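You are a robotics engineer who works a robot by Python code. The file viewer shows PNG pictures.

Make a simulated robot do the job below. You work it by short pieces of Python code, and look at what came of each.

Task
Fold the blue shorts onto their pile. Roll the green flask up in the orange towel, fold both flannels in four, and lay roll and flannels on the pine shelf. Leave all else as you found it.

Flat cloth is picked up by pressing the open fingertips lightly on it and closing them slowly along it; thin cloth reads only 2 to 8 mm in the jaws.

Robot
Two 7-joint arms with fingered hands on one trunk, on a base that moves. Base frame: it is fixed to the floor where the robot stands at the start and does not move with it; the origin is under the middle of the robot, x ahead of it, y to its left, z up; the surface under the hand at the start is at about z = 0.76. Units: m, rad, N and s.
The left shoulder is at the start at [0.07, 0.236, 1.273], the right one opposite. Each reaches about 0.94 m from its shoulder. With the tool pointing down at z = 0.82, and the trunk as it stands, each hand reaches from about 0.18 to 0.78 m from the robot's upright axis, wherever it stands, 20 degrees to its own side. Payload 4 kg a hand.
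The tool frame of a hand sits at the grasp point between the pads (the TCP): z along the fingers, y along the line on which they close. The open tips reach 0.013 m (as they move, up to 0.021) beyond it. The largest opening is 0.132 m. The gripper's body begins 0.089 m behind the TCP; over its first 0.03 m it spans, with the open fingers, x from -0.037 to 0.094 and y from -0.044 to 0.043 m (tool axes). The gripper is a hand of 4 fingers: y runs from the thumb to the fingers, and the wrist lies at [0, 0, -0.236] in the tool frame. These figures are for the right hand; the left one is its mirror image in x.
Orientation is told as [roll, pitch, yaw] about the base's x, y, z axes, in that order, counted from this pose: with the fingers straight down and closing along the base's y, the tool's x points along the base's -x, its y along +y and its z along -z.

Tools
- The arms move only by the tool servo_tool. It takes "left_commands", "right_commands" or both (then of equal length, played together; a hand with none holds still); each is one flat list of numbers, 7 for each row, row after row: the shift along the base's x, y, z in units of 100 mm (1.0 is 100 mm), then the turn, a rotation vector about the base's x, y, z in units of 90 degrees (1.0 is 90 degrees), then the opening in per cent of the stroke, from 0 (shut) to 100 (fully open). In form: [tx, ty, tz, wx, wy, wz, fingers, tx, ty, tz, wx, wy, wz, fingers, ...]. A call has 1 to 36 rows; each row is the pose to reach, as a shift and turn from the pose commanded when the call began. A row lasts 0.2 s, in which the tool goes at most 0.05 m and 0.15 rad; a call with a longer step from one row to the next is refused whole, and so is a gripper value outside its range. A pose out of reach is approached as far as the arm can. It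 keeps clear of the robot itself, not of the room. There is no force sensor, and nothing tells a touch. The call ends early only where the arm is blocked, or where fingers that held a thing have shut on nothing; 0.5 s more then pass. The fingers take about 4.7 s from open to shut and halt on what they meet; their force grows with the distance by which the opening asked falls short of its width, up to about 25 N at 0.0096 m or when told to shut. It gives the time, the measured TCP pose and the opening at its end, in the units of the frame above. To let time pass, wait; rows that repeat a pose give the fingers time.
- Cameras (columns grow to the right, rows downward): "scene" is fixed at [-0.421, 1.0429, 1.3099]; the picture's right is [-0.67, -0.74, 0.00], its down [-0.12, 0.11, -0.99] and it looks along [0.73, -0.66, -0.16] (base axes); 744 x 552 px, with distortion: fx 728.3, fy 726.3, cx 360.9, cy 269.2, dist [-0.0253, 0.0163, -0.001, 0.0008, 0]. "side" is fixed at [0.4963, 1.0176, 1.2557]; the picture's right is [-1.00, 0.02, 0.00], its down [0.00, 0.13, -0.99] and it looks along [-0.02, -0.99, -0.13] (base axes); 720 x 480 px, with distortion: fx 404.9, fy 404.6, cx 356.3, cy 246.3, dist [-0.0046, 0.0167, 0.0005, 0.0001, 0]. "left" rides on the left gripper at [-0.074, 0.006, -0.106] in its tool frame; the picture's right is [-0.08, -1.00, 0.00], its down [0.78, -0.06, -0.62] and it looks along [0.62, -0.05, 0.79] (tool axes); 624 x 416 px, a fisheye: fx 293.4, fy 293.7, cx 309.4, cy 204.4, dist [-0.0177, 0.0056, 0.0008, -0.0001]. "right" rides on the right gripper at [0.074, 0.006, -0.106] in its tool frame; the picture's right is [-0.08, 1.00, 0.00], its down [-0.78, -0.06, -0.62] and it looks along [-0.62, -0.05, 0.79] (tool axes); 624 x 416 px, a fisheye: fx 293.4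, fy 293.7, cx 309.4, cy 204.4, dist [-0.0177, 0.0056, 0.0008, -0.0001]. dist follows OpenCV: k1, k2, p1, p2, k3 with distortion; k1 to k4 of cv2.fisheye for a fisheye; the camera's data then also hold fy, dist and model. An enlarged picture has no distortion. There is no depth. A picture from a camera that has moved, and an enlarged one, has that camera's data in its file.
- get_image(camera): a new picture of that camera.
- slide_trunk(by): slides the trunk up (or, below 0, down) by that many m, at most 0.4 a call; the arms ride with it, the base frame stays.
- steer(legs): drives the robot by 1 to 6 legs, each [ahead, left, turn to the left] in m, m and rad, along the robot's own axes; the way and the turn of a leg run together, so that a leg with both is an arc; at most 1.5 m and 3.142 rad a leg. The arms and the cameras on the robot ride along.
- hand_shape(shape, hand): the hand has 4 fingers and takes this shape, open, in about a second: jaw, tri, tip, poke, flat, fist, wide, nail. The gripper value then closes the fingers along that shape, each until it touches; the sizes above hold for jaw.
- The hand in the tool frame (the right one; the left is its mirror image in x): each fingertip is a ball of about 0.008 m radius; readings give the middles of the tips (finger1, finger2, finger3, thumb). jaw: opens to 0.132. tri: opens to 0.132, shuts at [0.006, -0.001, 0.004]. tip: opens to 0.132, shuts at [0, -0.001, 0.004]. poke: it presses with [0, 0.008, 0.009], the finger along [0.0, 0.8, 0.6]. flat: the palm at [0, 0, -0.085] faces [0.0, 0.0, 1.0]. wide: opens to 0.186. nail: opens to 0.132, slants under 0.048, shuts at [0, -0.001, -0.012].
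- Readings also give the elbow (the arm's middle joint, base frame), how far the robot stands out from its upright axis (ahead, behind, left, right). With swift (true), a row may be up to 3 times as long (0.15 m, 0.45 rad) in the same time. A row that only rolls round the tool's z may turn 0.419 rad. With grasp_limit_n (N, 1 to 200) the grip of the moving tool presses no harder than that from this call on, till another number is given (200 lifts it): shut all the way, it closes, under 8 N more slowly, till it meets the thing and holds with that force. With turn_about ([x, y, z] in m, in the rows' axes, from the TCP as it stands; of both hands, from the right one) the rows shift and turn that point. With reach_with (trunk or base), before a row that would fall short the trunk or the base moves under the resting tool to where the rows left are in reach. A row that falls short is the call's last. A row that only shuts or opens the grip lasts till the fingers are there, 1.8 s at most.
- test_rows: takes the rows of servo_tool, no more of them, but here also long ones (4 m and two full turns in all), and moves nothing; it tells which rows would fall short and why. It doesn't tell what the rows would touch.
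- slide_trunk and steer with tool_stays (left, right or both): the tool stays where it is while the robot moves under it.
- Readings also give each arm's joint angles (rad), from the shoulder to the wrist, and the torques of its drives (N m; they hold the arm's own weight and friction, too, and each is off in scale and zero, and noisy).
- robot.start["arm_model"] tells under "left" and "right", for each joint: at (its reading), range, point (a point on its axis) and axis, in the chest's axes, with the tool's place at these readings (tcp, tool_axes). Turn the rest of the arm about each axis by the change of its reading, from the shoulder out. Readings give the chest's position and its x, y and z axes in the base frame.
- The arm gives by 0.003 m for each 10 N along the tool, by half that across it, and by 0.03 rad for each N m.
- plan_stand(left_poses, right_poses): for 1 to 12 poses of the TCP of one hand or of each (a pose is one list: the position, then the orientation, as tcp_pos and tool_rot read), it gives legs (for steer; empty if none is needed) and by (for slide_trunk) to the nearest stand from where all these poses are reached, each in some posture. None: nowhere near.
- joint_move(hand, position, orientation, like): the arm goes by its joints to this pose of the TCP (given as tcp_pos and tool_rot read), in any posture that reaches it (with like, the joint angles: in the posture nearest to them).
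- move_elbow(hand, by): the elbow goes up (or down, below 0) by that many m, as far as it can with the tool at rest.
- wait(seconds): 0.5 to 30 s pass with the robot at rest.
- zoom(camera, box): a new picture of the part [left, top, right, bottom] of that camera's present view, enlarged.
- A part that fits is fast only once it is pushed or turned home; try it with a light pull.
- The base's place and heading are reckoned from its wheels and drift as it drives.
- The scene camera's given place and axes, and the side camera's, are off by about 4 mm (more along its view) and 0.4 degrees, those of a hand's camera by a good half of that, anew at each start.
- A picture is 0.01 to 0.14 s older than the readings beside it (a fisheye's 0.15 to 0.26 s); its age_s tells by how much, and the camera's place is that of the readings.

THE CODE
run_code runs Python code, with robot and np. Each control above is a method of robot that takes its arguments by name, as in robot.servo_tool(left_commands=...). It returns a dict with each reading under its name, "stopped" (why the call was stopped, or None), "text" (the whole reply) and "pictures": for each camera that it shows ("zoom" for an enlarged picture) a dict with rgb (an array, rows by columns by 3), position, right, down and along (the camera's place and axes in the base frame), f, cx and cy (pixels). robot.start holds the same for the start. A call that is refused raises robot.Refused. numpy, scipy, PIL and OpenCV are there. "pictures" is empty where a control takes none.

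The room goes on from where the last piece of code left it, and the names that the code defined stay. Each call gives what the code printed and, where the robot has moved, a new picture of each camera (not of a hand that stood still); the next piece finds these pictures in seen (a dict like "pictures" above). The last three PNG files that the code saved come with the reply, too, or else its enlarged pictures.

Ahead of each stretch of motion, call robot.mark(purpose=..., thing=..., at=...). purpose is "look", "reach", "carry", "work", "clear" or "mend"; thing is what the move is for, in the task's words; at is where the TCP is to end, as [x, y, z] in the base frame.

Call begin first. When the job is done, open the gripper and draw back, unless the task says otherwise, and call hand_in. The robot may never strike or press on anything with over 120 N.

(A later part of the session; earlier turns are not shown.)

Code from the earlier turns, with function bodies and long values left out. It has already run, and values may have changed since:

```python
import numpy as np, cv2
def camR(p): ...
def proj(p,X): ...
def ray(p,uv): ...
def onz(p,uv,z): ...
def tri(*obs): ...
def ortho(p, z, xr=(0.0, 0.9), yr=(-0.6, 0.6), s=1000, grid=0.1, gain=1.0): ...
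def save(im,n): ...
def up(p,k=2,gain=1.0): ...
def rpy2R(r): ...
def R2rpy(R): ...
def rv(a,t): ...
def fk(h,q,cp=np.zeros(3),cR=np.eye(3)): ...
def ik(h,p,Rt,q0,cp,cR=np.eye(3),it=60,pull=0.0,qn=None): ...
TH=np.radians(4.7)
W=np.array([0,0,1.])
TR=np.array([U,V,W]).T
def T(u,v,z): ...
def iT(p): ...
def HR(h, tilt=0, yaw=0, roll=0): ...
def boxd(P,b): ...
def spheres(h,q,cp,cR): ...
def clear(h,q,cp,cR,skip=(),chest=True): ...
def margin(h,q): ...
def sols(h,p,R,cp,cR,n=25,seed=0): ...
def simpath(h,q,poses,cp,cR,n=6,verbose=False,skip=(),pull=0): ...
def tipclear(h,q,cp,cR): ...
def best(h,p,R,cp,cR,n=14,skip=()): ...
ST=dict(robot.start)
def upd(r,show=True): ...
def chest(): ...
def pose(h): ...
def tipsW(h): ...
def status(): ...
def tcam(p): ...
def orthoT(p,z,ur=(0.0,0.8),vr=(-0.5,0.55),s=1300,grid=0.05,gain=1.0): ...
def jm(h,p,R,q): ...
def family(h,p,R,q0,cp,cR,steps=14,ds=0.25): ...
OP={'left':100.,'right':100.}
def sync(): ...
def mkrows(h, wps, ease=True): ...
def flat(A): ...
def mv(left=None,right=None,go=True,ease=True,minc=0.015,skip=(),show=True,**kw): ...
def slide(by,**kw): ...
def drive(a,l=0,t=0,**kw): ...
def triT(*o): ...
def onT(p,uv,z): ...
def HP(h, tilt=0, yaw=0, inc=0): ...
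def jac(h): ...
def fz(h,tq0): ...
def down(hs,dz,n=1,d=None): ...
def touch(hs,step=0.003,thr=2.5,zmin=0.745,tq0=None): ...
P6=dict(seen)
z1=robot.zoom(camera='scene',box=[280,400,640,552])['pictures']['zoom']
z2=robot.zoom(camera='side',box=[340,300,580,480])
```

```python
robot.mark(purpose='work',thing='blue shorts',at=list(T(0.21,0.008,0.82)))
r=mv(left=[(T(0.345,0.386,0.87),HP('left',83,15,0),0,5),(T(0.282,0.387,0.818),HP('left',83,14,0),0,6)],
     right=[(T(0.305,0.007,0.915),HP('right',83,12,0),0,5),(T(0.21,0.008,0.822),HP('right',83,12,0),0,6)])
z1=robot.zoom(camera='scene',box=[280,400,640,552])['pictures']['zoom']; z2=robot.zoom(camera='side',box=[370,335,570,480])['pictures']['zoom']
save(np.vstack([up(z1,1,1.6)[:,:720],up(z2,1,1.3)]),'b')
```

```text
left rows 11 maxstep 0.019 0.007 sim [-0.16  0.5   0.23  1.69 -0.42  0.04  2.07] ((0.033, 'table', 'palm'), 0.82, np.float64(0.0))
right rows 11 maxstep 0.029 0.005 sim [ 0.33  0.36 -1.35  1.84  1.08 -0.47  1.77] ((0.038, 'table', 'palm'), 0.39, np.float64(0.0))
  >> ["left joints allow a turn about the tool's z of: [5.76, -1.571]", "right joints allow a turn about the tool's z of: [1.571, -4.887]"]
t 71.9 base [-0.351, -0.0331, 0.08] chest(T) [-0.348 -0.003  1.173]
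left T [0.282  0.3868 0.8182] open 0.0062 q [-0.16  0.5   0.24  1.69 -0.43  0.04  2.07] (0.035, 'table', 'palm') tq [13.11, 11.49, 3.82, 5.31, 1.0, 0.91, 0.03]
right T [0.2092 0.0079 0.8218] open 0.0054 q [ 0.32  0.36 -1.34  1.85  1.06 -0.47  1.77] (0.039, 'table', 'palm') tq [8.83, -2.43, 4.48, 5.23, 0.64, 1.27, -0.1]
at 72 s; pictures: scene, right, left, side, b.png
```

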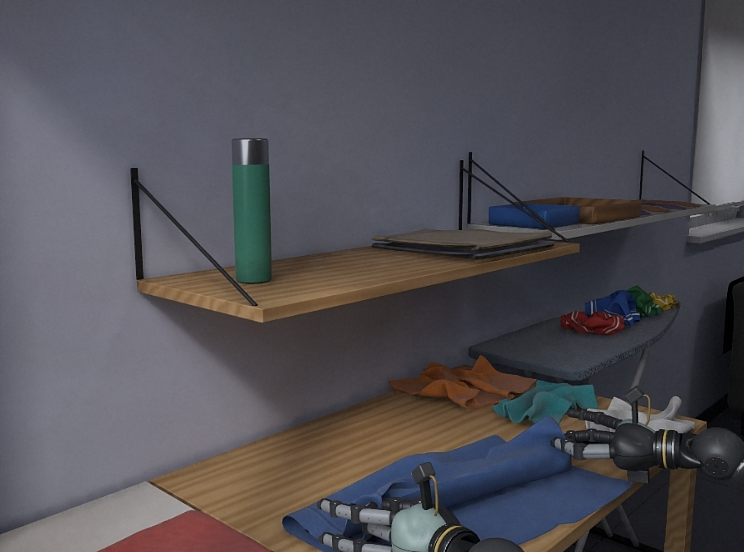

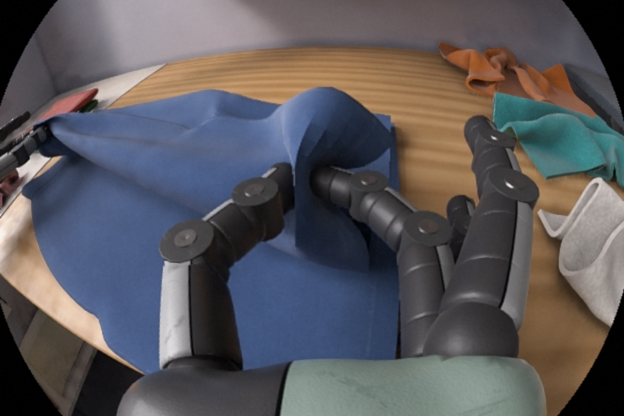

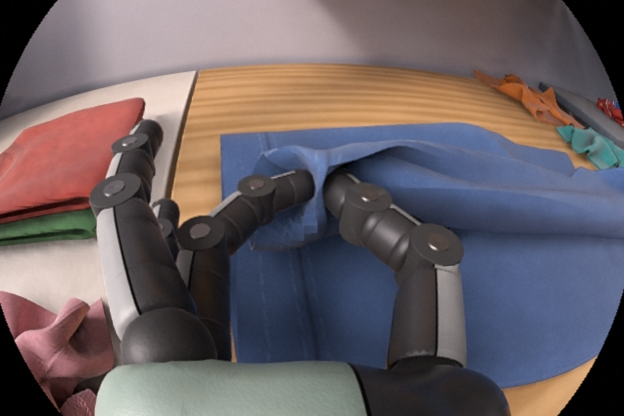

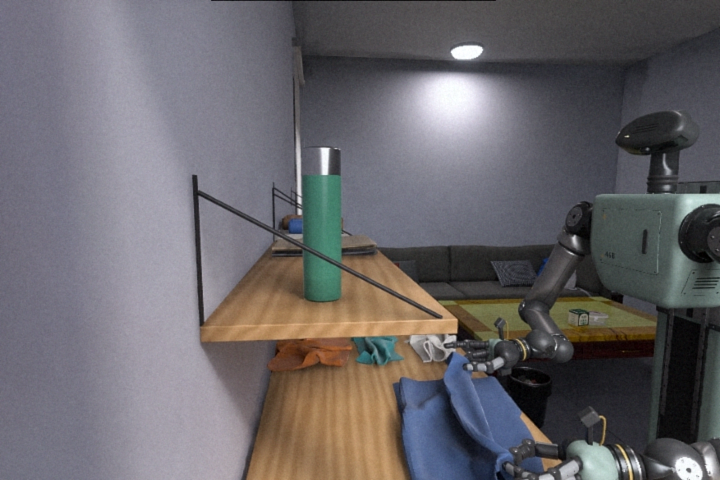

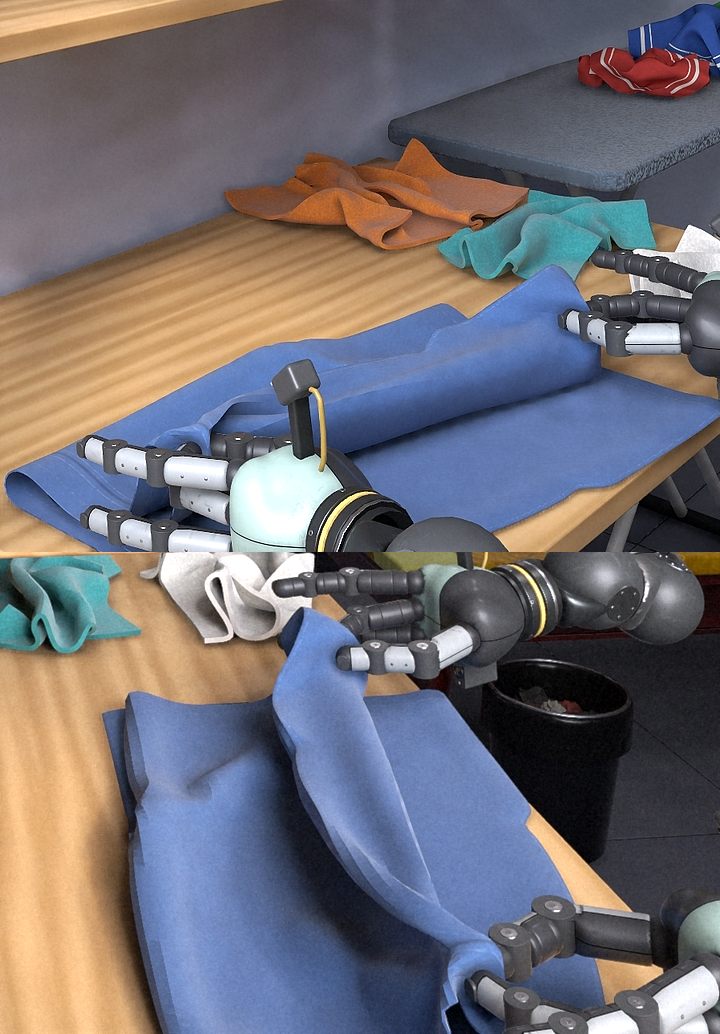

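```python
robot.mark(purpose='clear',thing='blue shorts',at=list(T(0.10,0.0,0.87)))
r=mv(left=[(T(0.268,0.388,0.81),None,0,2),(T(0.258,0.388,0.808),None,18,5),(T(0.19,0.39,0.82),HP('left',78,16,0),35,5),(T(0.15,0.39,0.88),HP('left',60,22,0),50,5)],
     right=[(T(0.196,0.006,0.812),None,0,2),(T(0.184,0.006,0.81),None,18,5),(T(0.11,0.0,0.825),HP('right',75,18,0),35,5),(T(0.09,-0.02,0.88),HP('right',62,25,0),50,5)])
```

```text
left rows 17 maxstep 0.019 0.091 sim [-0.57  0.83  0.63  2.17 -0.83 -0.15  2.62] ((0.023, 'table', 'palm'), 0.35, np.float64(0.0))
right rows 17 maxstep 0.020 0.067 sim [ 0.26  0.53 -1.33  2.47  1.17 -1.02  1.32] ((0.003, 'chest', 'wrist'), 0.05, np.float64(0.0))
NOT RUN
at 72 s; pictures: scene, side
```

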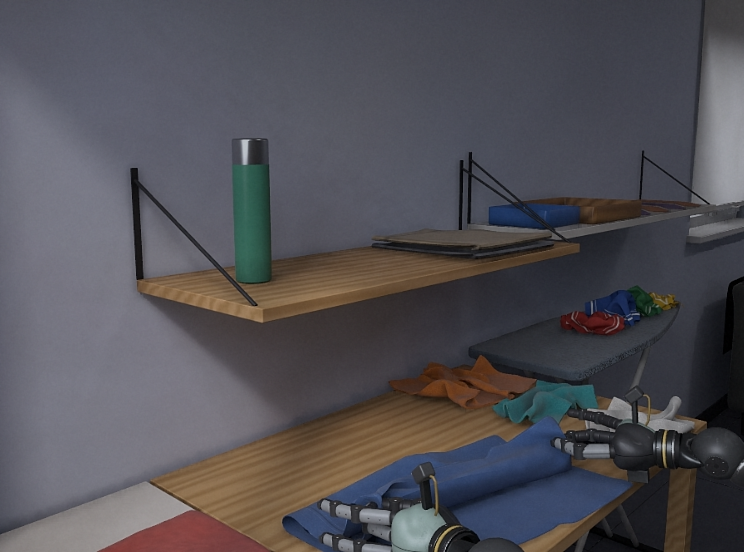

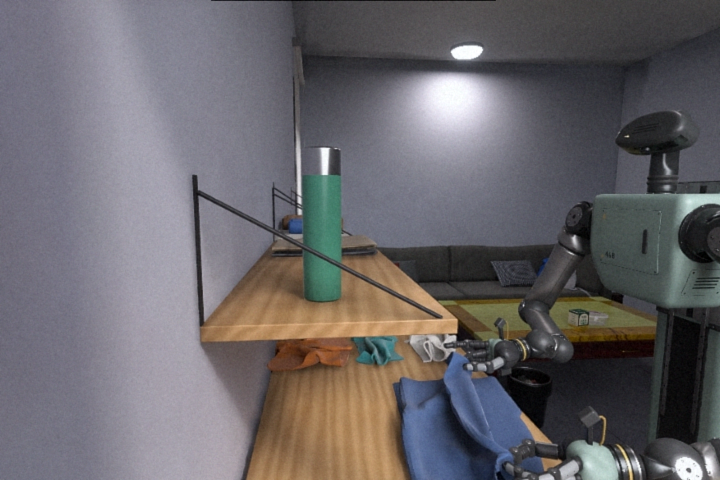

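```python
r=mv(left=[(T(0.268,0.388,0.81),None,0,2),(T(0.258,0.388,0.808),None,18,5),(T(0.19,0.39,0.82),HP('left',78,16,0),35,5),(T(0.18,0.385,0.88),HP('left',60,24,0),50,5)],
     right=[(T(0.196,0.006,0.812),None,0,2),(T(0.184,0.006,0.81),None,18,5),(T(0.115,0.0,0.825),HP('right',75,20,0),35,5),(T(0.125,-0.02,0.885),HP('right',62,32,0),50,5)])
```

```text
left rows 17 maxstep 0.019 0.095 sim [-0.43  0.88  0.52  2.08 -0.84 -0.15  2.61] ((0.023, 'table', 'palm'), 0.39, np.float64(0.0))
right rows 17 maxstep 0.020 0.080 sim [ 0.55  0.83 -1.27  2.42  0.21 -1.02  2.39] ((0.031, 'table', 'palm'), 0.1, np.float64(0.0))
  >> ["left joints allow a turn about the tool's z of: [5.76, -0.524]", "right joints allow a turn about the tool's z of: [1.222, -5.934]"]
t 76.7 base [-0.351, -0.0331, 0.08] chest(T) [-0.349 -0.003  1.172]
left T [0.1794 0.3847 0.8801] open 0.0653 q [-0.44  0.88  0.53  2.1  -0.83 -0.16  2.61] (0.139, 'table', 'palm') tq [7.81, 13.07, 5.25, 3.0, 1.3, 0.47, -0.05]
right T [ 0.1246 -0.0198  0.8853] open 0.0648 q [ 0.56  0.84 -1.28  2.42  0.21 -1.02  2.4 ] (0.073, 'chest', 'wrist') tq [8.33, 3.86, 5.46, 4.19, 1.23, 0.83, -0.08]
at 77 s; pictures: scene, right, left, side
```

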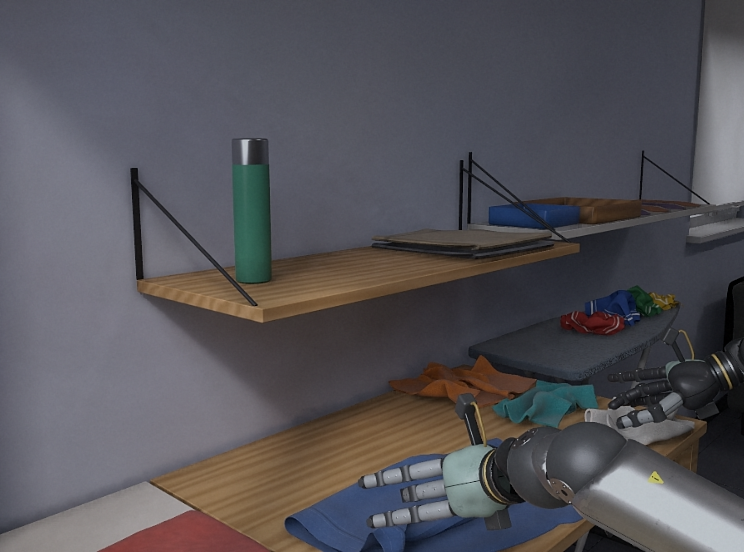

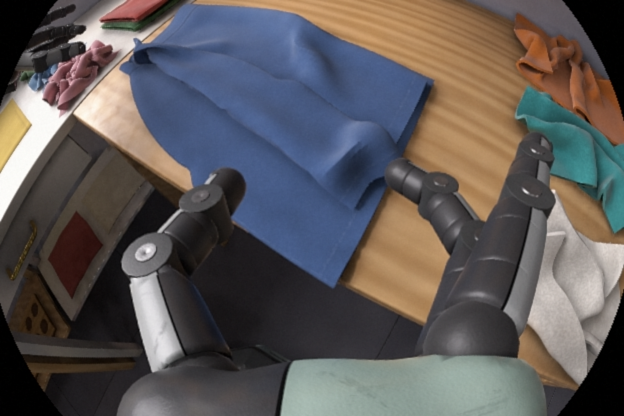

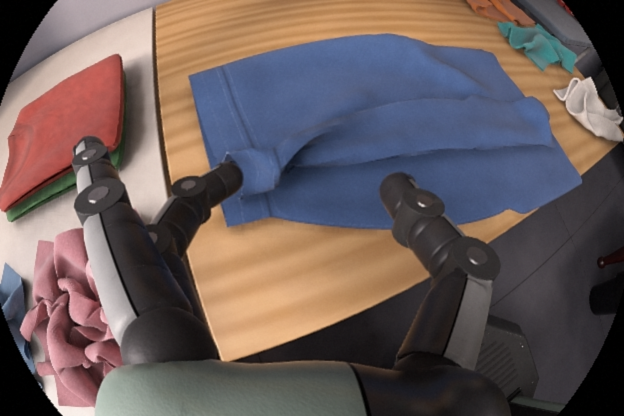

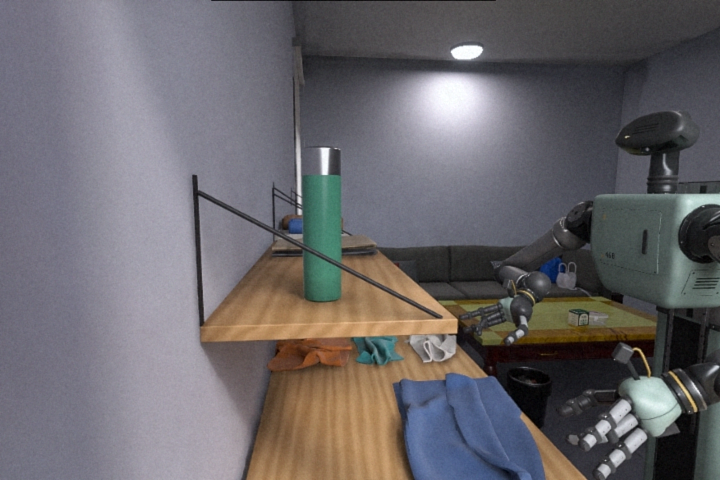

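```python
P7=dict(seen)
a=orthoT(P7['left'],0.765,(0.05,0.47),(-0.1,0.5),2000,gain=1.3); b=orthoT(P7['right'],0.765,(0.05,0.47),(-0.1,0.5),2000,gain=1.3)
save(np.vstack([a,b]),'a')
z1=robot.zoom(camera='left',box=[170,50,380,240])['pictures']['zoom']; z2=robot.zoom(camera='side',box=[385,360,555,480])['pictures']['zoom']; z3=robot.zoom(camera='right',box=[250,60,450,260])['pictures']['zoom']
save(np.hstack([up(z1,1,1.3),up(z3,1,1.3)]),'b'); save(up(z2,1.5,1.4),'c')
```

```text
at 77 s; pictures: a.png, b.png, c.png
```

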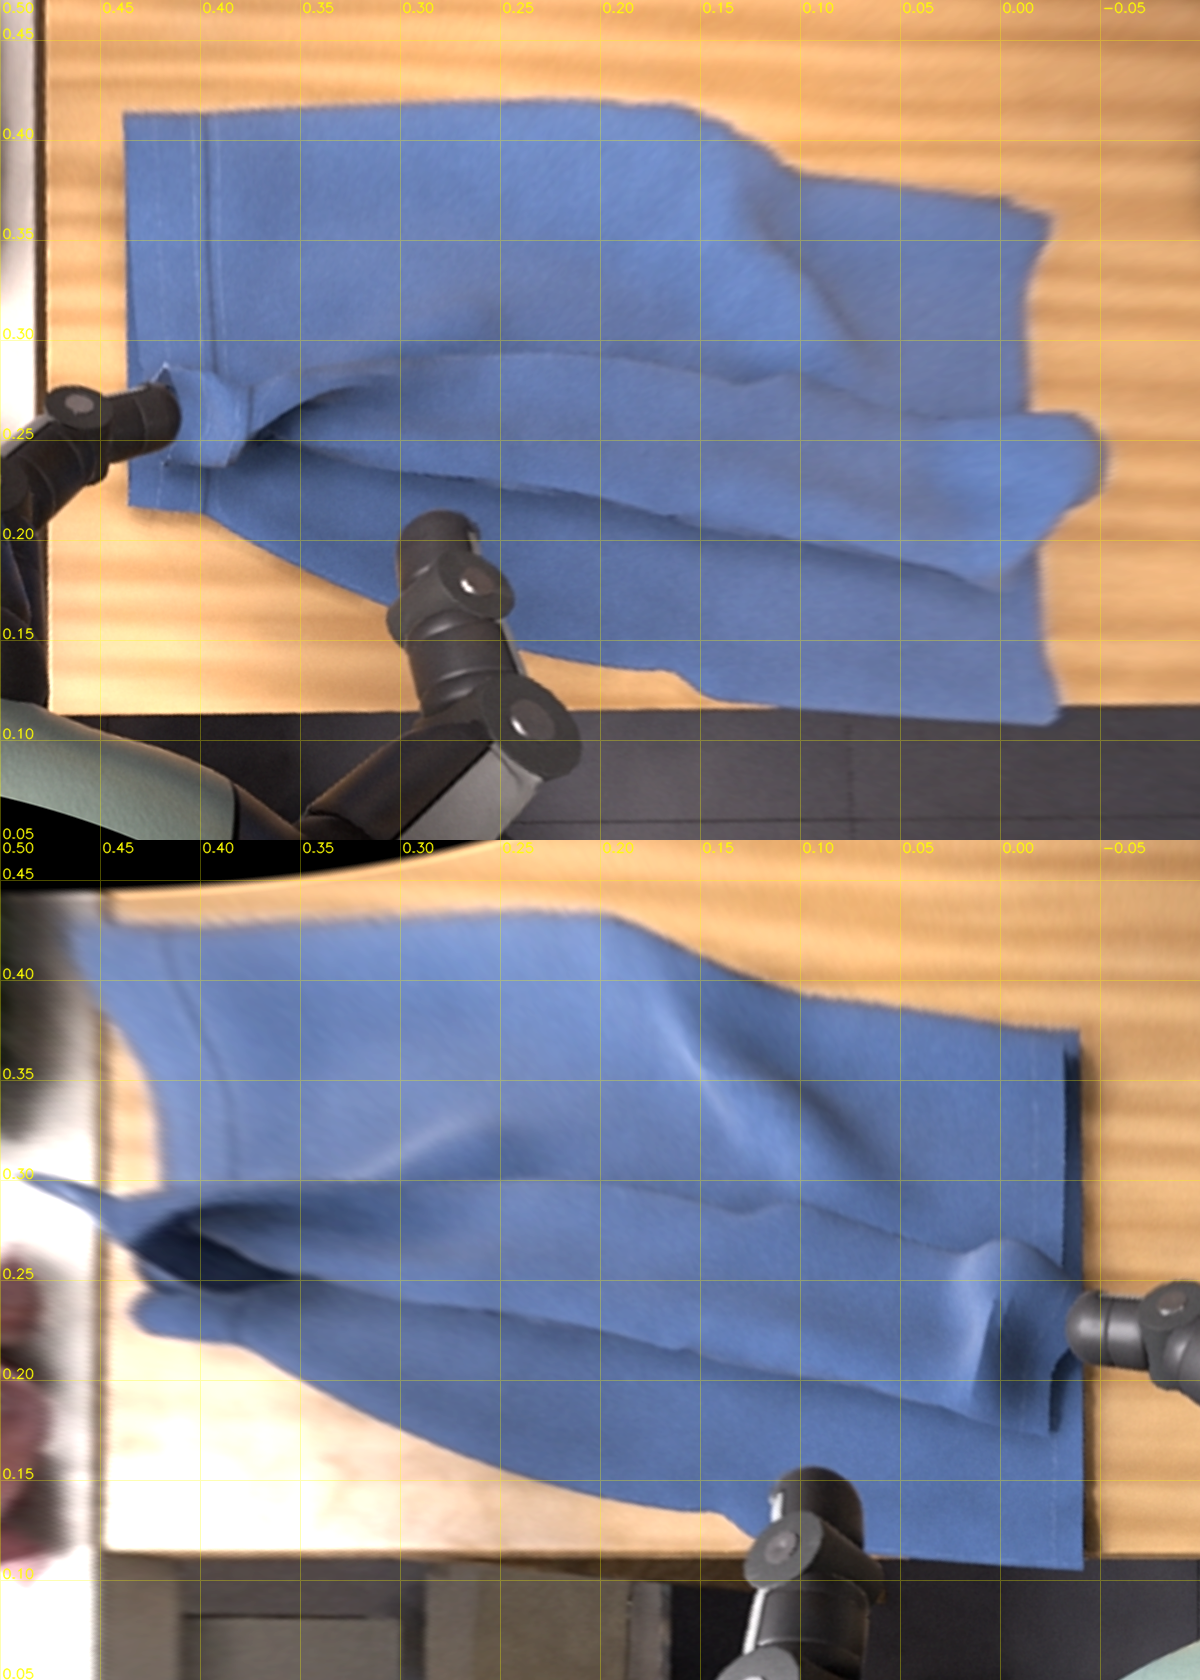

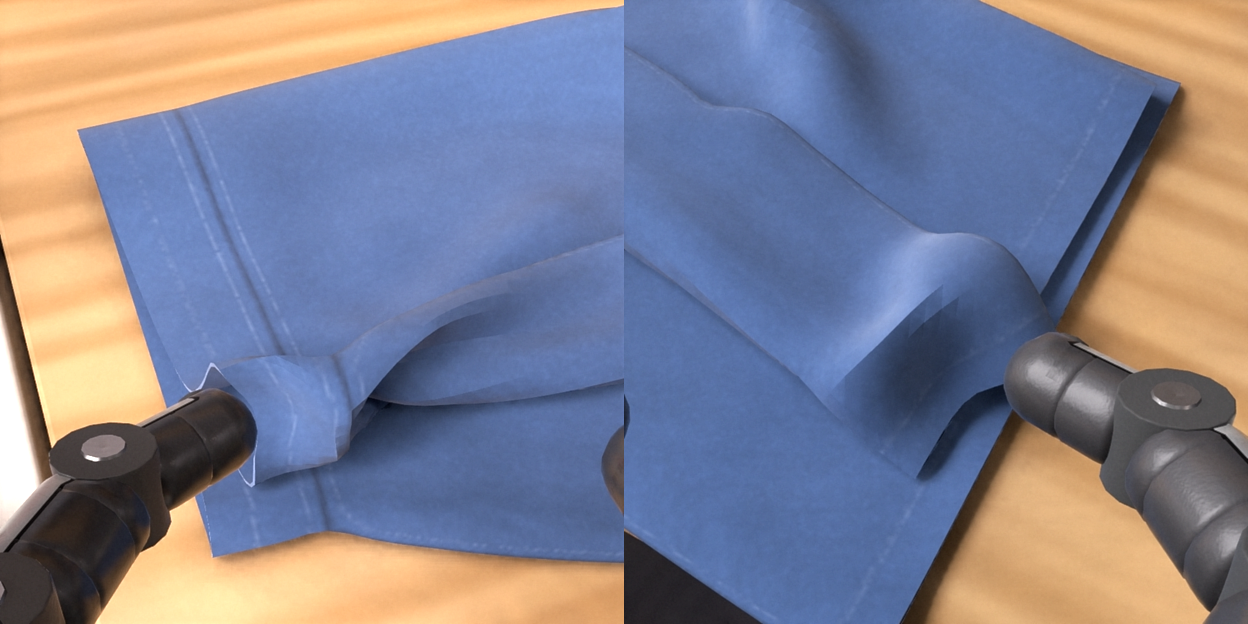

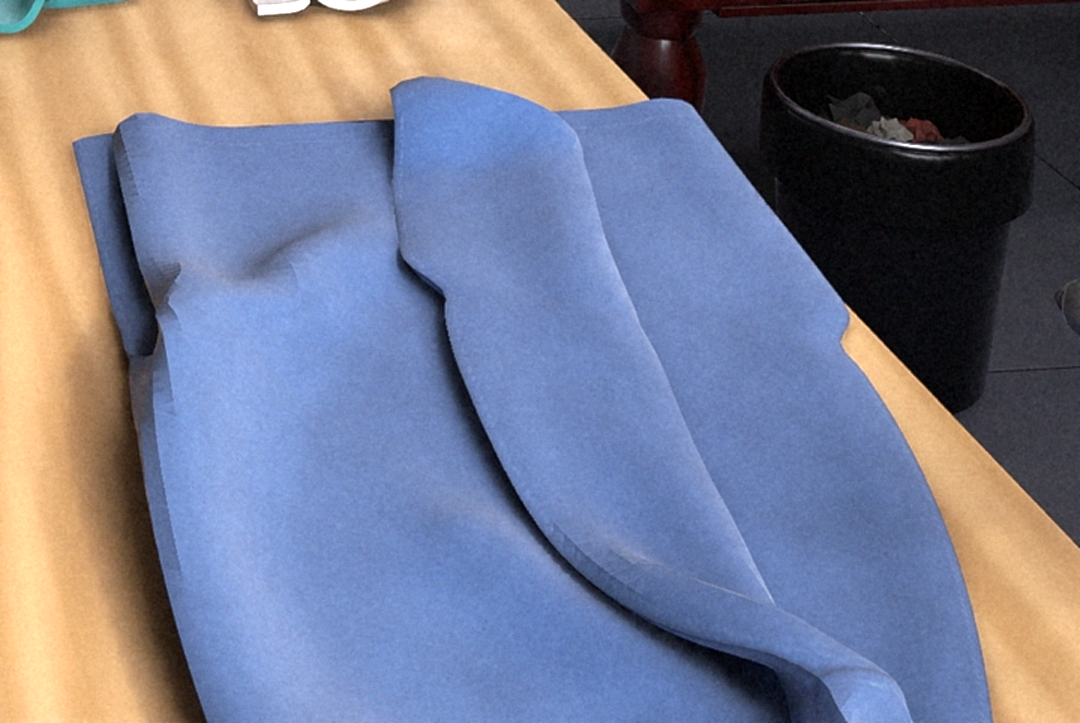

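```python
def mark(p,X,k=2,gain=1.3,box=None):
    im=up(p,k,gain); uv=proj(tcam(p),np.array(X,float))*k+(k-1)/2
    for i,a in enumerate(uv):
        if np.abs(a).max()<1e4:
            cv2.circle(im,(int(a[0]),int(a[1])),3,(255,0,0),-1); cv2.putText(im,str(i),(int(a[0])+4,int(a[1])-4),0,0.5,(255,255,0),1,cv2.LINE_AA)
    return im
s2=lambda x,y:(x/1.5,y/1.5)
print('notch',triT((z3,(710-624,105)),(z2,s2(444,294))), triT((z3,(710-624,105)),(P7['left'],(466,99))))
print('arch top',triT((z3,(960-624,233)),(z2,s2(394,130))))
print('hem fold',triT((z3,(920-624,478)),(P7['left'],(552,147))))
print('waist corner',triT((z1,(213,364)),(P7['right'],(135,39))))
print('inner hem top',triT((z3,(1156-624,80)),(z2,s2(118,124))),'lower',triT((z3,(1181-624,84)),(z2,s2(74,140))))
save(up(robot.zoom(camera='right',box=[105,15,225,135])['pictures']['zoom'],1,1.3),'a')
save(up(robot.zoom(camera='scene',box=[275,470,455,552])['pictures']['zoom'],1,1.6),'b')
```

```text
notch (array([0.2715, 0.1226, 0.7709]), [0.0051, 0.0051]) (array([0.2785, 0.1239, 0.7669]), [0.0015, 0.0015])
arch top (array([0.2513, 0.0028, 0.7788]), [0.0046, 0.0046])
hem fold (array([ 0.1786, -0.0243,  0.7482]), [0.0003, 0.0003])
waist corner (array([0.2711, 0.4156, 0.7919]), [0.002, 0.002])
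inner hem top (array([ 0.3624, -0.0312,  0.7698]), [0.0027, 0.0027]) lower (array([ 0.3797, -0.04  ,  0.7584]), [0.002, 0.002])
at 77 s; pictures: a.png, b.png
```

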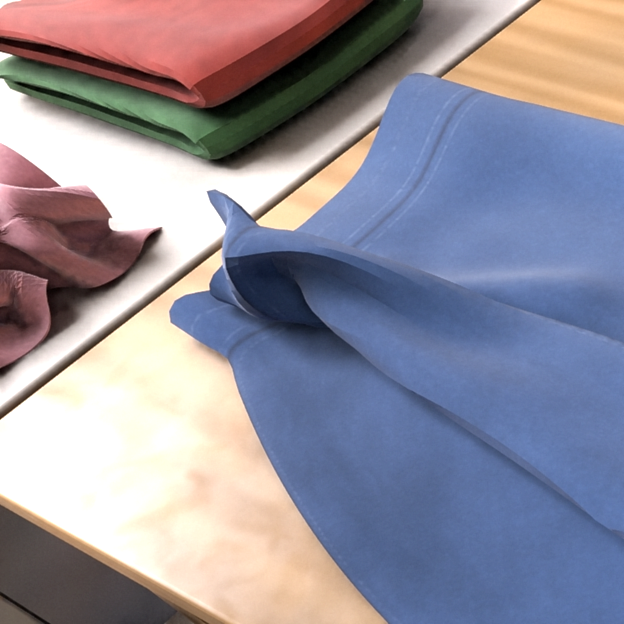

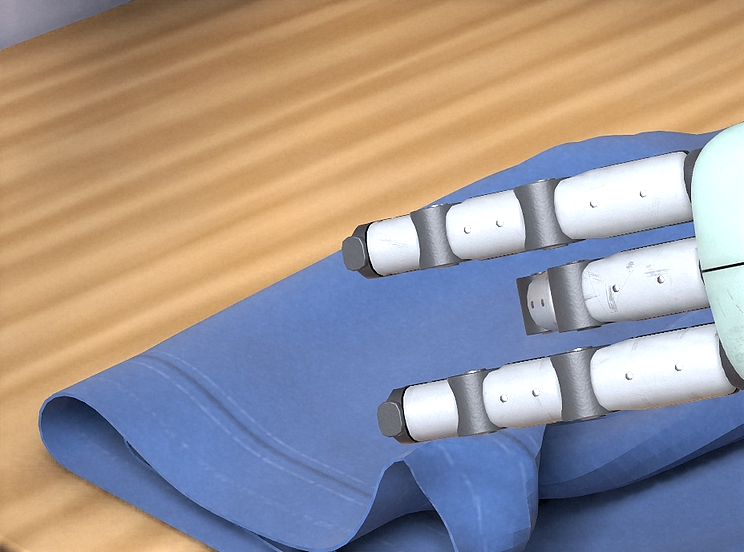

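```python
def HG(az=0,pitch=0,lean=0):
    # az: thumb->fingers direction from +u; pitch>0: tips point toward the finger side's direction; lean>0: tips point to the left of az
    R0=np.array([[0,1,0],[1,0,0],[0,0,-1.]]).T
    return TR@rv(W,np.radians(az))@rv([0,1,0],-np.radians(pitch))@rv([1,0,0],np.radians(lean))@R0
def stand(u,v,hd,z): return T(u,v,z),TR@rv(W,np.radians(hd))
def armgap(ql,qr,cp,cR):
    A=spheres('left',ql,cp,cR); B=spheres('right',qr,cp,cR)
    a=np.array([x[0] for x in A]); b=np.array([x[0] for x in B])
    return round(float((np.linalg.norm(a[:,None]-b[None],axis=-1)-np.array([x[1] for x in A])[:,None]-np.array([x[1] for x in B])[None]).min()),3)
import time; t0=time.time()
for name,L,Rr in [('CW',(T(0.165,0.2,0.77),HG(90)),(T(0.385,0.2,0.77),HG(90))),('CCW',(T(0.385,0.2,0.77),HG(-90)),(T(0.165,0.2,0.77),HG(-90)))]:
  for st in [(-0.22,0,0,1.27),(-0.2,-0.1,35,1.27),(-0.12,-0.15,50,1.27),(-0.2,0.03,-15,1.27)]:
    cp,cR=stand(*st); o=[]
    for h,(p,R) in [('left',L),('right',Rr)]:
        s=best(h,p,R,cp,cR,n=10); o.append(s[0] if s else None)
    print(name,st,[(a[0].round(2),a[1][:2],round(a[2],2)) if a else None for a in o], armgap(o[0][0],o[1][0],cp,cR) if all(o) else '')
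print(time.time()-t0)
```

```text
CW (-0.22, 0, 0, 1.27) [(array([-0.16,  0.13, -0.24,  2.07,  0.3 , -1.9 ,  1.55]), (0.082, 'table'), 0.11), None] 
CW (-0.2, -0.1, 35, 1.27) [(array([ 0.17, -0.08, -0.45,  1.67,  0.01, -1.86,  1.41]), (0.082, 'table'), 0.15), (array([ 0.68, -0.14, -0.14,  0.92, -0.34, -1.61, -0.42]), (0.02, 'shelf'), 0.27)] 0.02
CW (-0.12, -0.15, 50, 1.27) [(array([ 0.15, -0.1 , -0.5 ,  1.68, -0.06, -1.86,  1.27]), (0.082, 'table'), 0.15), (array([ 0.42, -0.07, -0.07,  1.34, -0.18, -1.77, -0.42]), (0.02, 'shelf'), 0.24)] 0.02
CW (-0.2, 0.03, -15, 1.27) [(array([-0.4 ,  0.2 , -0.14,  2.25,  0.49, -1.86,  1.56]), (0.082, 'table'), 0.15), None] 
CCW (-0.22, 0, 0, 1.27) [(array([ 0.53, -0.07,  0.19,  1.19, -0.89, -1.77, -0.82]), (0.019, 'shelf'), 0.24), (array([ 0.28, -0.36, -0.9 ,  1.3 ,  0.02, -1.75,  2.5 ]), (0.068, 'chest'), 0.04)] -0.055
CCW (-0.2, -0.1, 35, 1.27) [None, (array([ 1.4 ,  0.01, -1.96,  1.38, -1.15, -0.09, -1.15]), (0.082, 'table'), 0.31)] 
CCW (-0.12, -0.15, 50, 1.27) [None, (array([ 1.3 ,  0.14, -1.82,  1.5 , -1.27, -0.24, -0.92]), (0.04, 'shelf'), 0.2)] 
CCW (-0.2, 0.03, -15, 1.27) [(array([ 0.27, -0.07,  0.39,  1.6 , -0.58, -1.87, -1.12]), (0.019, 'shelf'), 0.14), None] 
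1.373586893081665
at 77 s; pictures: none, as the robot has not moved
```

```python
SW={'left':[(T(0.252,0.365,0.86),HG(10,-5)),(T(0.252,0.365,0.787),HG(10,-12)),(T(0.18,0.365,0.787),HG(10,-12)),(T(0.12,0.365,0.78),HG(10,-3)),(T(0.13,0.3,0.86),HG(45,0)),(T(0.165,0.2,0.82),HG(90)),(T(0.165,0.2,0.77),HG(90))],
    'right':[(T(0.242,0.04,0.86),HG(15,-5)),(T(0.242,0.04,0.79),HG(15,-12)),(T(0.14,0.04,0.79),HG(15,-10)),(T(0.04,0.04,0.775),HG(15,5)),(T(0.1,0.04,0.86),HG(40,5)),(T(0.30,0.15,0.82),HG(80)),(T(0.385,0.2,0.785),HG(90)),(T(0.385,0.2,0.77),HG(90))]}
for st in [(-0.25,-0.03,25,1.3),(-0.22,-0.05,30,1.3),(-0.22,-0.05,30,1.38),(-0.25,0.0,35,1.33),(-0.2,0,25,1.36),(-0.2,0.0,20,1.3)]:
    cp,cR=stand(*st); print(st)
    for h in SW:
        s=best(h,*SW[h][0],cp,cR,n=12); res=[]
        for a in s[:6]:
            o=simpath(h,a[0],SW[h],cp,cR,n=4); res.append((o[3],-o[2],a[0].round(2),o[0][-1].round(2),o[1]))
        res.sort(key=lambda x:(x[0]>0.002,x[1])); print('   ',h,res[0] if res else None)
```

```text
(-0.25, -0.03, 25, 1.3)
    left (np.float64(0.007), -0.0, array([ 0.61, -0.08, -0.17,  1.21,  0.08, -1.91, -0.16]), array([ 0.18, -0.06, -0.53,  1.58,  0.24, -1.78,  1.43]), (0.067, 'shelf', 'wrist'))
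    right (np.float64(0.043), -0.0, array([ 1.39,  0.55, -1.71,  1.69, -1.37, -0.1 ,  2.88]), array([ 1.34, -0.22, -2.57,  0.41, -0.81,  0.7 ,  1.49]), (0.002, 'shelf', 'wrist'))
(-0.22, -0.05, 30, 1.3)
    left (np.float64(0.008), -0.0, array([ 0.6 , -0.1 , -0.2 ,  1.22,  0.05, -1.92, -0.17]), array([ 0.16, -0.05, -0.55,  1.62,  0.19, -1.78,  1.41]), (0.067, 'shelf', 'wrist'))
    right (np.float64(0.054), -0.0, array([ 1.27,  0.62, -1.58,  1.8 , -1.46, -0.19,  3.  ]), array([ 1.26, -0.18, -2.13,  0.26, -1.12,  0.37,  1.14]), (-0.021, 'shelf', 'wrist'))
(-0.22, -0.05, 30, 1.38)
    left (np.float64(0.0), -0.19, array([ 0.58, -0.11, -0.15,  1.02, -0.13, -1.7 , -0.03]), array([ 0.14, -0.1 , -0.55,  1.38,  0.38, -1.55,  1.22]), (0.068, 'shelf', 'wrist'))
    right (np.float64(0.0), -0.1, array([ 0.05, -0.03, -0.19,  1.77,  0.05, -1.91,  0.41]), array([ 0.86, -0.16, -0.24,  0.27, -0.18, -1.14, -0.61]), (0.004, 'shelf', 'wrist'))
(-0.25, 0.0, 35, 1.33)
    left (np.float64(0.009), -0.08, array([ 0.76, -0.25, -0.14,  0.82, -0.64, -1.73,  0.48]), array([ 0.27, -0.21, -0.77,  1.3 ,  0.58, -1.65,  1.17]), (0.068, 'shelf', 'wrist'))
    right (np.float64(0.024), -0.0, array([ 1.15,  0.88, -1.51,  1.85, -1.41, -0.25,  2.86]), array([ 1.21,  0.2 , -1.76,  0.6 , -1.13,  0.01,  1.04]), (-0.031, 'shelf', 'wrist'))
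(-0.2, 0, 25, 1.36)
    left (np.float64(0.0), -0.11, array([ 0.4 , -0.08, -0.16,  1.36, -0.06, -1.86, -0.02]), array([ 0.06, -0.01, -0.65,  1.58,  0.45, -1.64,  1.33]), (0.067, 'shelf', 'wrist'))
    right (np.float64(0.0), -0.04, array([-0.02, -0.03, -0.2 ,  1.9 ,  0.01, -1.97,  0.37]), array([ 0.6 , -0.13, -0.27,  0.79, -0.28, -1.4 , -0.57]), (0.005, 'shelf', 'wrist'))
(-0.2, 0.0, 20, 1.3)
    left (np.float64(0.109), -0.0, array([ 1.38,  0.51, -1.66,  1.35, -1.42, -0.07,  2.24]), array([-0.03, -0.21, -0.14,  1.77, -0.83, -1.86,  2.17]), (0.039, 'shelf', 'wrist'))
    right (np.float64(0.049), -0.0, array([ 1.34,  0.51, -1.68,  1.82, -1.42, -0.17,  2.96]), array([ 1.26, -0.23, -1.99,  0.38, -1.16,  0.19,  1.06]), (-0.023, 'shelf', 'wrist'))
at 77 s; pictures: none, as the robot has not moved
```

```python
SW['right'][-2:]=[(T(0.378,0.2,0.785),HG(90,0,-6)),(T(0.378,0.2,0.77),HG(90,0,-6))]
for st in [(-0.2,-0.01,27,1.39),(-0.19,-0.02,30,1.42)]:
    cp,cR=stand(*st); print(st)
    for h in SW:
        q=np.array(ST[h+'_joint angles']); print(h,iT(fk(h,q,cp,cR)[0]),clear(h,q,cp,cR))
        o=simpath(h,q,SW[h],cp,cR,n=10,verbose=True); print(o[1:])
```

```text
(-0.2, -0.01, 27, 1.39)
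left [0.0933 0.5746 1.1008] (0.298, 'chest', 'upper')
    [0.252 0.365 0.86 ] [ 1.06  0.22 -1.24  0.84 -1.46 -0.48  1.8 ] (0.083, 'shelf', 'wrist') 0.0 [0.01 0.41 1.23]
    [0.252 0.365 0.787] [ 1.01 -0.09 -0.59  0.04 -0.97 -1.    0.89] (0.068, 'shelf', 'wrist') 0.0 [0.05 0.33 1.23]
    [0.18  0.365 0.787] [ 0.89  0.23 -1.14  0.77 -1.45 -0.59  1.69] (0.097, 'table', 'palm') 0.0 [-0.02  0.4   1.18]
    [0.12  0.365 0.78 ] [ 0.68  0.52 -1.09  1.34 -1.36 -0.69  1.84] (0.092, 'table', 'palm') 0.0 [-0.13  0.46  1.15]
    [0.13 0.3  0.86] [ 0.92  0.53 -1.37  1.67 -1.47 -0.56  2.93] (0.172, 'table', 'palm') 0.0 [-0.09  0.48  1.2 ]
    [0.165 0.2   0.82 ] [ 0.14 -0.25 -0.11  1.42 -1.47 -1.8   2.71] (0.097, 'chest', 'upper') 0.0 [-0.14  0.19  1.06]
    [0.165 0.2   0.77 ] [ 0.26  0.01 -0.51  1.3  -1.25 -1.42  2.84] (0.082, 'table', 'palm') 0.0 [-0.14  0.27  1.06]
((0.062, 'shelf', 'wrist'), 0.0, np.float64(0.042))
right [0.2278 0.1899 1.1048] (0.073, 'chest', 'wrist')
    [0.242 0.04  0.86 ] [ 0.92  0.6  -1.38  1.69 -1.47 -0.46  2.79] (0.07, 'shelf', 'wrist') 0.0 [ 0.27 -0.23  1.21]
    [0.242 0.04  0.79 ] [ 0.87  0.51 -1.41  1.37 -1.35 -0.37  2.55] (0.025, 'shelf', 'wrist') 0.0 [ 0.25 -0.2   1.19]
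    [0.14 0.04 0.79] [ 0.76  0.52 -1.46  1.67 -1.35 -0.55  2.82] (0.1, 'table', 'palm') 0.0 [ 0.23 -0.22  1.16]
    [0.04  0.04  0.775] [ 0.42  0.43 -1.4   1.85 -1.41 -1.16  3.  ] (0.109, 'table', 'palm') 0.0 [ 0.15 -0.23  1.09]
    [0.1  0.04 0.86] [ 0.91  0.5  -1.68  2.09 -1.47 -0.8   2.92] (0.114, 'chest', 'wrist') 0.0 [ 0.26 -0.2   1.19]
    [0.3  0.15 0.82] [ 1.11  0.28 -1.67  1.21 -1.2  -0.33  1.53] (0.036, 'shelf', 'wrist') 0.0 [ 0.27 -0.11  1.24]
    [0.378 0.2   0.785] [ 1.12 -0.02 -1.81  0.58 -1.03 -0.16  1.1 ] (-0.001, 'shelf', 'wrist') 0.0 [ 0.23 -0.02  1.23]
    [0.378 0.2   0.77 ] [ 1.09 -0.07 -1.83  0.46 -1.   -0.12  1.06] (0.002, 'shelf', 'wrist') 0.0 [ 0.21 -0.    1.22]
((-0.001, 'shelf', 'wrist'), 0.0, np.float64(0.003))
(-0.19, -0.02, 30, 1.42)
left [0.0723 0.5791 1.1308] (0.298, 'chest', 'upper')
    [0.252 0.365 0.86 ] [ 1.    0.12 -1.13  0.67 -1.39 -0.6   1.61] (0.085, 'shelf', 'wrist') 0.0 [0.   0.38 1.24]
    [0.252 0.365 0.787] [ 0.9  -0.12 -0.37  0.13 -0.55 -1.18  0.45] (0.068, 'shelf', 'wrist') 0.0 [0.03 0.31 1.23]
    [0.18  0.365 0.787] [ 0.83  0.12 -0.95  0.56 -1.33 -0.78  1.41] (0.097, 'table', 'palm') 0.0 [-0.02  0.37  1.2 ]
    [0.12  0.365 0.78 ] [ 0.57  0.42 -0.92  1.2  -1.31 -0.83  1.6 ] (0.092, 'table', 'palm') 0.0 [-0.14  0.42  1.16]
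    [0.13 0.3  0.86] [ 0.79  0.47 -1.24  1.55 -1.47 -0.68  2.76] (0.172, 'table', 'palm') 0.0 [-0.11  0.45  1.2 ]
    [0.165 0.2   0.82 ] [ 0.3  -0.02 -0.5   1.29 -1.47 -1.45  3.  ] (0.105, 'chest', 'upper') 0.003 [-0.13  0.26  1.1 ]
    [0.165 0.2   0.77 ] [ 0.35  0.09 -0.74  1.21 -1.11 -1.24  2.83] (0.082, 'table', 'palm') 0.0 [-0.13  0.3   1.1 ]
((0.067, 'shelf', 'wrist'), 0.0, np.float64(0.017))
right [0.2268 0.202  1.1348] (0.073, 'chest', 'wrist')
    [0.242 0.04  0.86 ] [ 0.77  0.61 -1.24  1.65 -1.46 -0.56  2.74] (0.062, 'shelf', 'wrist') 0.0 [ 0.26 -0.23  1.21]
    [0.242 0.04  0.79 ] [ 0.73  0.51 -1.28  1.31 -1.33 -0.47  2.48] (0.02, 'shelf', 'wrist') 0.0 [ 0.25 -0.2   1.19]
    [0.14 0.04 0.79] [ 0.61  0.51 -1.33  1.6  -1.33 -0.64  2.73] (0.1, 'table', 'palm') 0.0 [ 0.22 -0.22  1.16]
    [0.04  0.04  0.775] [ 0.46  0.44 -1.52  1.79 -1.15 -1.14  2.89] (0.109, 'table', 'palm') 0.0 [ 0.17 -0.22  1.13]
    [0.1  0.04 0.86] [ 0.72  0.52 -1.55  2.02 -1.47 -0.92  2.82] (0.122, 'shelf', 'upper') 0.0 [ 0.24 -0.21  1.18]
    [0.3  0.15 0.82] [ 0.99  0.31 -1.54  1.16 -1.19 -0.43  1.46] (0.028, 'shelf', 'wrist') 0.0 [ 0.27 -0.11  1.24]
    [0.378 0.2   0.785] [ 1.03 -0.01 -1.68  0.5  -0.99 -0.26  1.  ] (-0.007, 'shelf', 'wrist') 0.0 [ 0.23 -0.01  1.24]
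    [0.378 0.2   0.77 ] [ 1.01 -0.09 -1.7   0.32 -0.95 -0.2   0.93] (-0.002, 'shelf', 'wrist') 0.0 [0.21 0.01 1.23]
((-0.007, 'shelf', 'wrist'), 0.0, np.float64(0.0))
at 77 s; pictures: none, as the robot has not moved
```

```python
STD=(-0.2,-0.01,27,1.39); cp1,cR1=stand(*STD); QS={}
for h,q0 in [('left',[0.45,-0.08,-0.16,1.25,-0.06,-1.78,0]),('right',[0,-0.03,-0.2,1.8,0,-1.9,0.4])]:
    q,e=ik(h,*SW[h][0],q0,cp1,cR1); QS[h]=q; o=simpath(h,q,SW[h],cp1,cR1,n=5,verbose=True); print(h,q.round(2),e,o[1:])
robot.mark(purpose='mend',thing='blue shorts',at=list(T(0.252,0.365,0.86)))
r=slide(0.217)
cp,cR=chest()
for h in QS:
    qs=np.array(ST[h+'_joint angles']); qg=QS[h]
    print(h,iT(fk(h,qg,cp,cR)[0]),min(min(clear(h,qs+(qg-qs)*x,cp,cR)[:2],tipclear(h,qs+(qg-qs)*x,cp,cR)) for x in np.linspace(0,1,25)))
```

```text
[0.252 0.365 0.86 ] [ 0.43 -0.09 -0.17  1.23 -0.08 -1.76 -0.02] (0.085, 'shelf', 'wrist') 0.0 [-0.08  0.28  1.09]
    [0.252 0.365 0.787] [ 0.58 -0.11 -0.19  0.78 -0.06 -1.58 -0.02] (0.068, 'shelf', 'wrist') 0.0 [-0.03  0.29  1.12]
    [0.18  0.365 0.787] [ 0.32 -0.04 -0.17  1.19 -0.09 -1.72 -0.03] (0.097, 'table', 'palm') 0.0 [-0.11  0.27  1.07]
    [0.12  0.365 0.78 ] [ 0.03 -0.   -0.1   1.54 -0.12 -1.63 -0.07] (0.092, 'table', 'palm') 0.0 [-0.21  0.25  1.04]
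    [0.13 0.3  0.86] [-0.    0.04 -0.35  1.82  0.18 -1.81  0.5 ] (0.119, 'chest', 'fore') 0.0 [-0.22  0.25  1.04]
    [0.165 0.2   0.82 ] [ 0.1  -0.   -0.69  1.6   0.53 -1.7   1.27] (0.117, 'chest', 'fore') 0.0 [-0.18  0.24  1.05]
    [0.165 0.2   0.77 ] [ 0.06 -0.06 -0.62  1.45  0.5  -1.54  1.22] (0.082, 'table', 'palm') 0.0 [-0.18  0.22  1.05]
left [ 0.43 -0.09 -0.17  1.23 -0.08 -1.76 -0.02] 2.4441252519618405e-06 ((0.067, 'shelf', 'wrist'), 0.2, np.float64(0.0))
    [0.242 0.04  0.86 ] [-0.04 -0.03 -0.18  1.84  0.   -1.89  0.39] (0.095, 'shelf', 'wrist') 0.0 [-0.02 -0.17  1.04]
    [0.242 0.04  0.79 ] [ 0.02 -0.07 -0.11  1.56  0.   -1.79  0.33] (0.077, 'shelf', 'wrist') 0.0 [-0.01 -0.15  1.04]
    [0.14 0.04 0.79] [-0.22 -0.01 -0.3   1.8   0.03 -1.75  0.48] (0.1, 'table', 'palm') 0.0 [-0.08 -0.2   1.04]
    [0.04  0.04  0.775] [-0.19  0.43 -0.99  1.96  0.2  -1.47  1.06] (0.109, 'table', 'palm') 0.0 [-0.02 -0.32  1.07]
    [0.1  0.04 0.86] [-0.33  0.27 -0.58  2.17 -0.04 -1.68  0.44] (0.096, 'chest', 'fore') 0.0 [-0.07 -0.29  1.06]
    [0.3  0.15 0.82] [ 0.24 -0.08 -0.25  1.39 -0.3  -1.65 -0.36] (0.058, 'shelf', 'wrist') 0.0 [ 0.05 -0.11  1.06]
    [0.378 0.2   0.785] [ 0.54 -0.07 -0.4   0.89 -0.29 -1.34 -0.43] (0.023, 'shelf', 'wrist') 0.0 [ 0.13 -0.07  1.11]
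    [0.378 0.2   0.77 ] [ 0.55 -0.07 -0.42  0.82 -0.27 -1.28 -0.44] (0.035, 'shelf', 'wrist') 0.0 [ 0.13 -0.06  1.11]
right [-0.04 -0.03 -0.18  1.84  0.   -1.89  0.39] 1.3789619312778121e-06 ((0.023, 'shelf', 'wrist'), 0.12, np.float64(0.0))
t 80.0 base [-0.351, -0.0331, 0.08] chest(T) [-0.348 -0.003  1.391]
left T [0.1801 0.3848 1.0964] open 0.0653 q [-0.45  0.89  0.52  2.1  -0.82 -0.15  2.61] (0.265, 'rodL', 'cam') tq [7.28, 13.03, 5.47, 3.08, 1.3, 0.45, -0.1]
right T [ 0.1245 -0.0199  1.1009] open 0.0648 q [ 0.56  0.84 -1.29  2.42  0.22 -1.01  2.39] (0.072, 'chest', 'wrist') tq [8.17, 4.58, 5.6, 4.67, 1.09, 0.88, -0.05]
left [0.2242 0.1248 0.8593] (0.055, 'table')
right [ 0.0672 -0.16    0.8599] (0.072, 'chest')
at 80 s; pictures: scene, right, left, side
```

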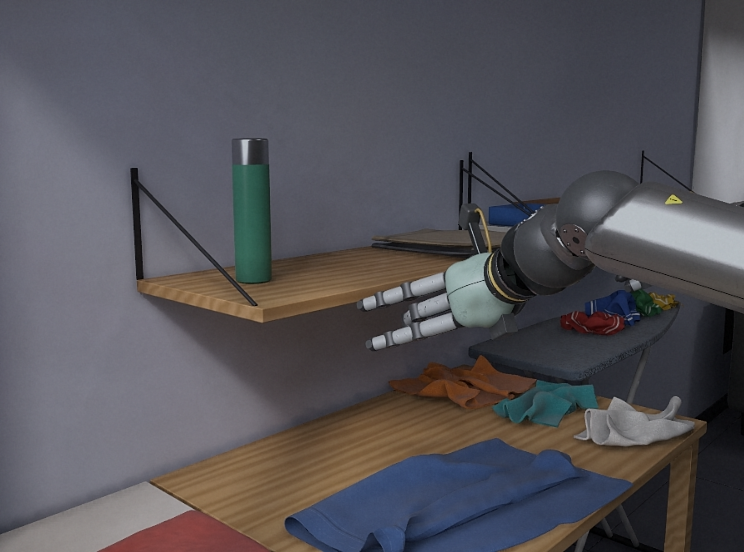

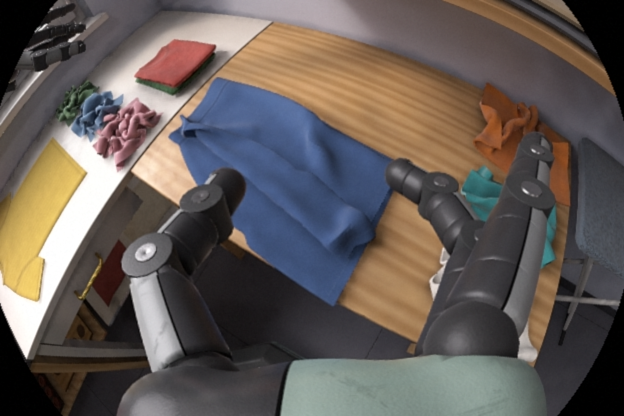

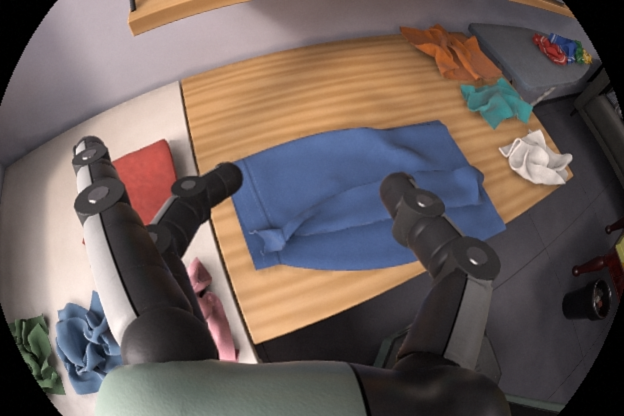

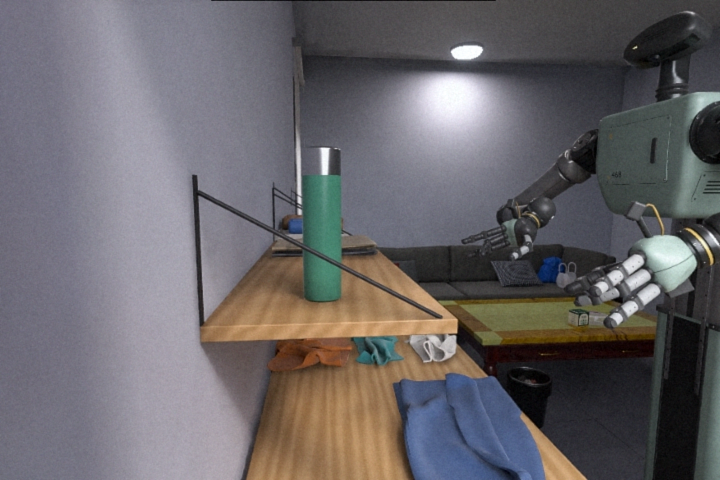

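```python
cp,cR=chest()
for h in ['right','left']:
    q,e=ik(h,SW[h][0][0]+0.02*W,SW[h][0][1],QS[h],cp1,cR1); p,R,_,_=fk(h,q,cp,cR)
    r=jm(h,p,R,q)
    r=upd(robot.hand_shape(shape='jaw',hand=h),False); OP[h]=100.
sync()
def leg_to(u,v,hd):
    # one arc leg from the present stand to (u,v,heading) in table axes
    cp,cR=chest(); h0=np.arctan2(cR[1,0],cR[0,0]); a=TH+np.radians(hd)-h0
    d=(T(u,v,0)-cp)[:2]; c,s=np.cos(h0),np.sin(h0); d=np.array([c*d[0]+s*d[1],-s*d[0]+c*d[1]])
    M=np.eye(2) if abs(a)<1e-4 else np.array([[np.sin(a),-(1-np.cos(a))],[1-np.cos(a),np.sin(a)]])/a
    x=np.linalg.solve(M,d); return float(x[0]),float(x[1]),float(a)
lg=leg_to(*STD[:3]); print(lg)
r=drive(*lg)
```

```text
t 83.0 base [-0.351, -0.0331, 0.08] chest(T) [-0.348 -0.002  1.39 ]
left T [0.18   0.3849 1.0972] open 0.0653 q [-0.45  0.89  0.52  2.1  -0.82 -0.15  2.62] (0.265, 'rodL', 'cam') tq [7.74, 13.59, 5.39, 2.97, 1.29, 0.5, -0.05]
right T [ 0.067  -0.1592  0.8793] open 0.0648 q [-0.03 -0.03 -0.17  1.89 -0.02 -1.95  0.4 ] (0.113, 'chest', 'fore') tq [7.96, -1.89, -0.16, 5.77, 0.01, -0.19, -0.02]
t 88.3 base [-0.351, -0.0331, 0.08] chest(T) [-0.347 -0.004  1.389]
left T [0.2239 0.1255 0.879 ] open 0.0653 q [ 0.43 -0.1  -0.14  1.3  -0.17 -1.82  0.04] (0.096, 'chest', 'upper') tq [25.38, -3.68, -0.51, 5.88, 0.01, 0.05, -0.03]
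right T [ 0.0671 -0.1602  0.8793] open 0.1312 q [-0.04 -0.03 -0.18  1.9  -0.02 -1.95  0.4 ] (0.112, 'chest', 'fore') tq [7.54, -2.41, 0.1, 5.81, 0.05, -0.15, -0.07]
(0.1425994678388273, -0.04033201614153058, 0.47288517401011804)
t 91.6 base [-0.2037, -0.0291, 0.55] chest(T) [-0.203 -0.008  1.389]
left T [0.2499 0.3627 0.8795] open 0.1315 q [ 0.43 -0.1  -0.14  1.3  -0.17 -1.83  0.04] (0.088, 'shelf', 'wrist') tq [25.06, -3.27, -0.68, 5.91, 0.03, -0.08, 0.02]
right T [0.2367 0.0371 0.8796] open 0.1312 q [-0.04 -0.03 -0.18  1.9  -0.02 -1.95  0.4 ] (0.101, 'shelf', 'wrist') tq [7.03, -1.87, -0.19, 5.76, 0.01, -0.16, -0.03]
at 92 s; pictures: scene, right, left, side
```

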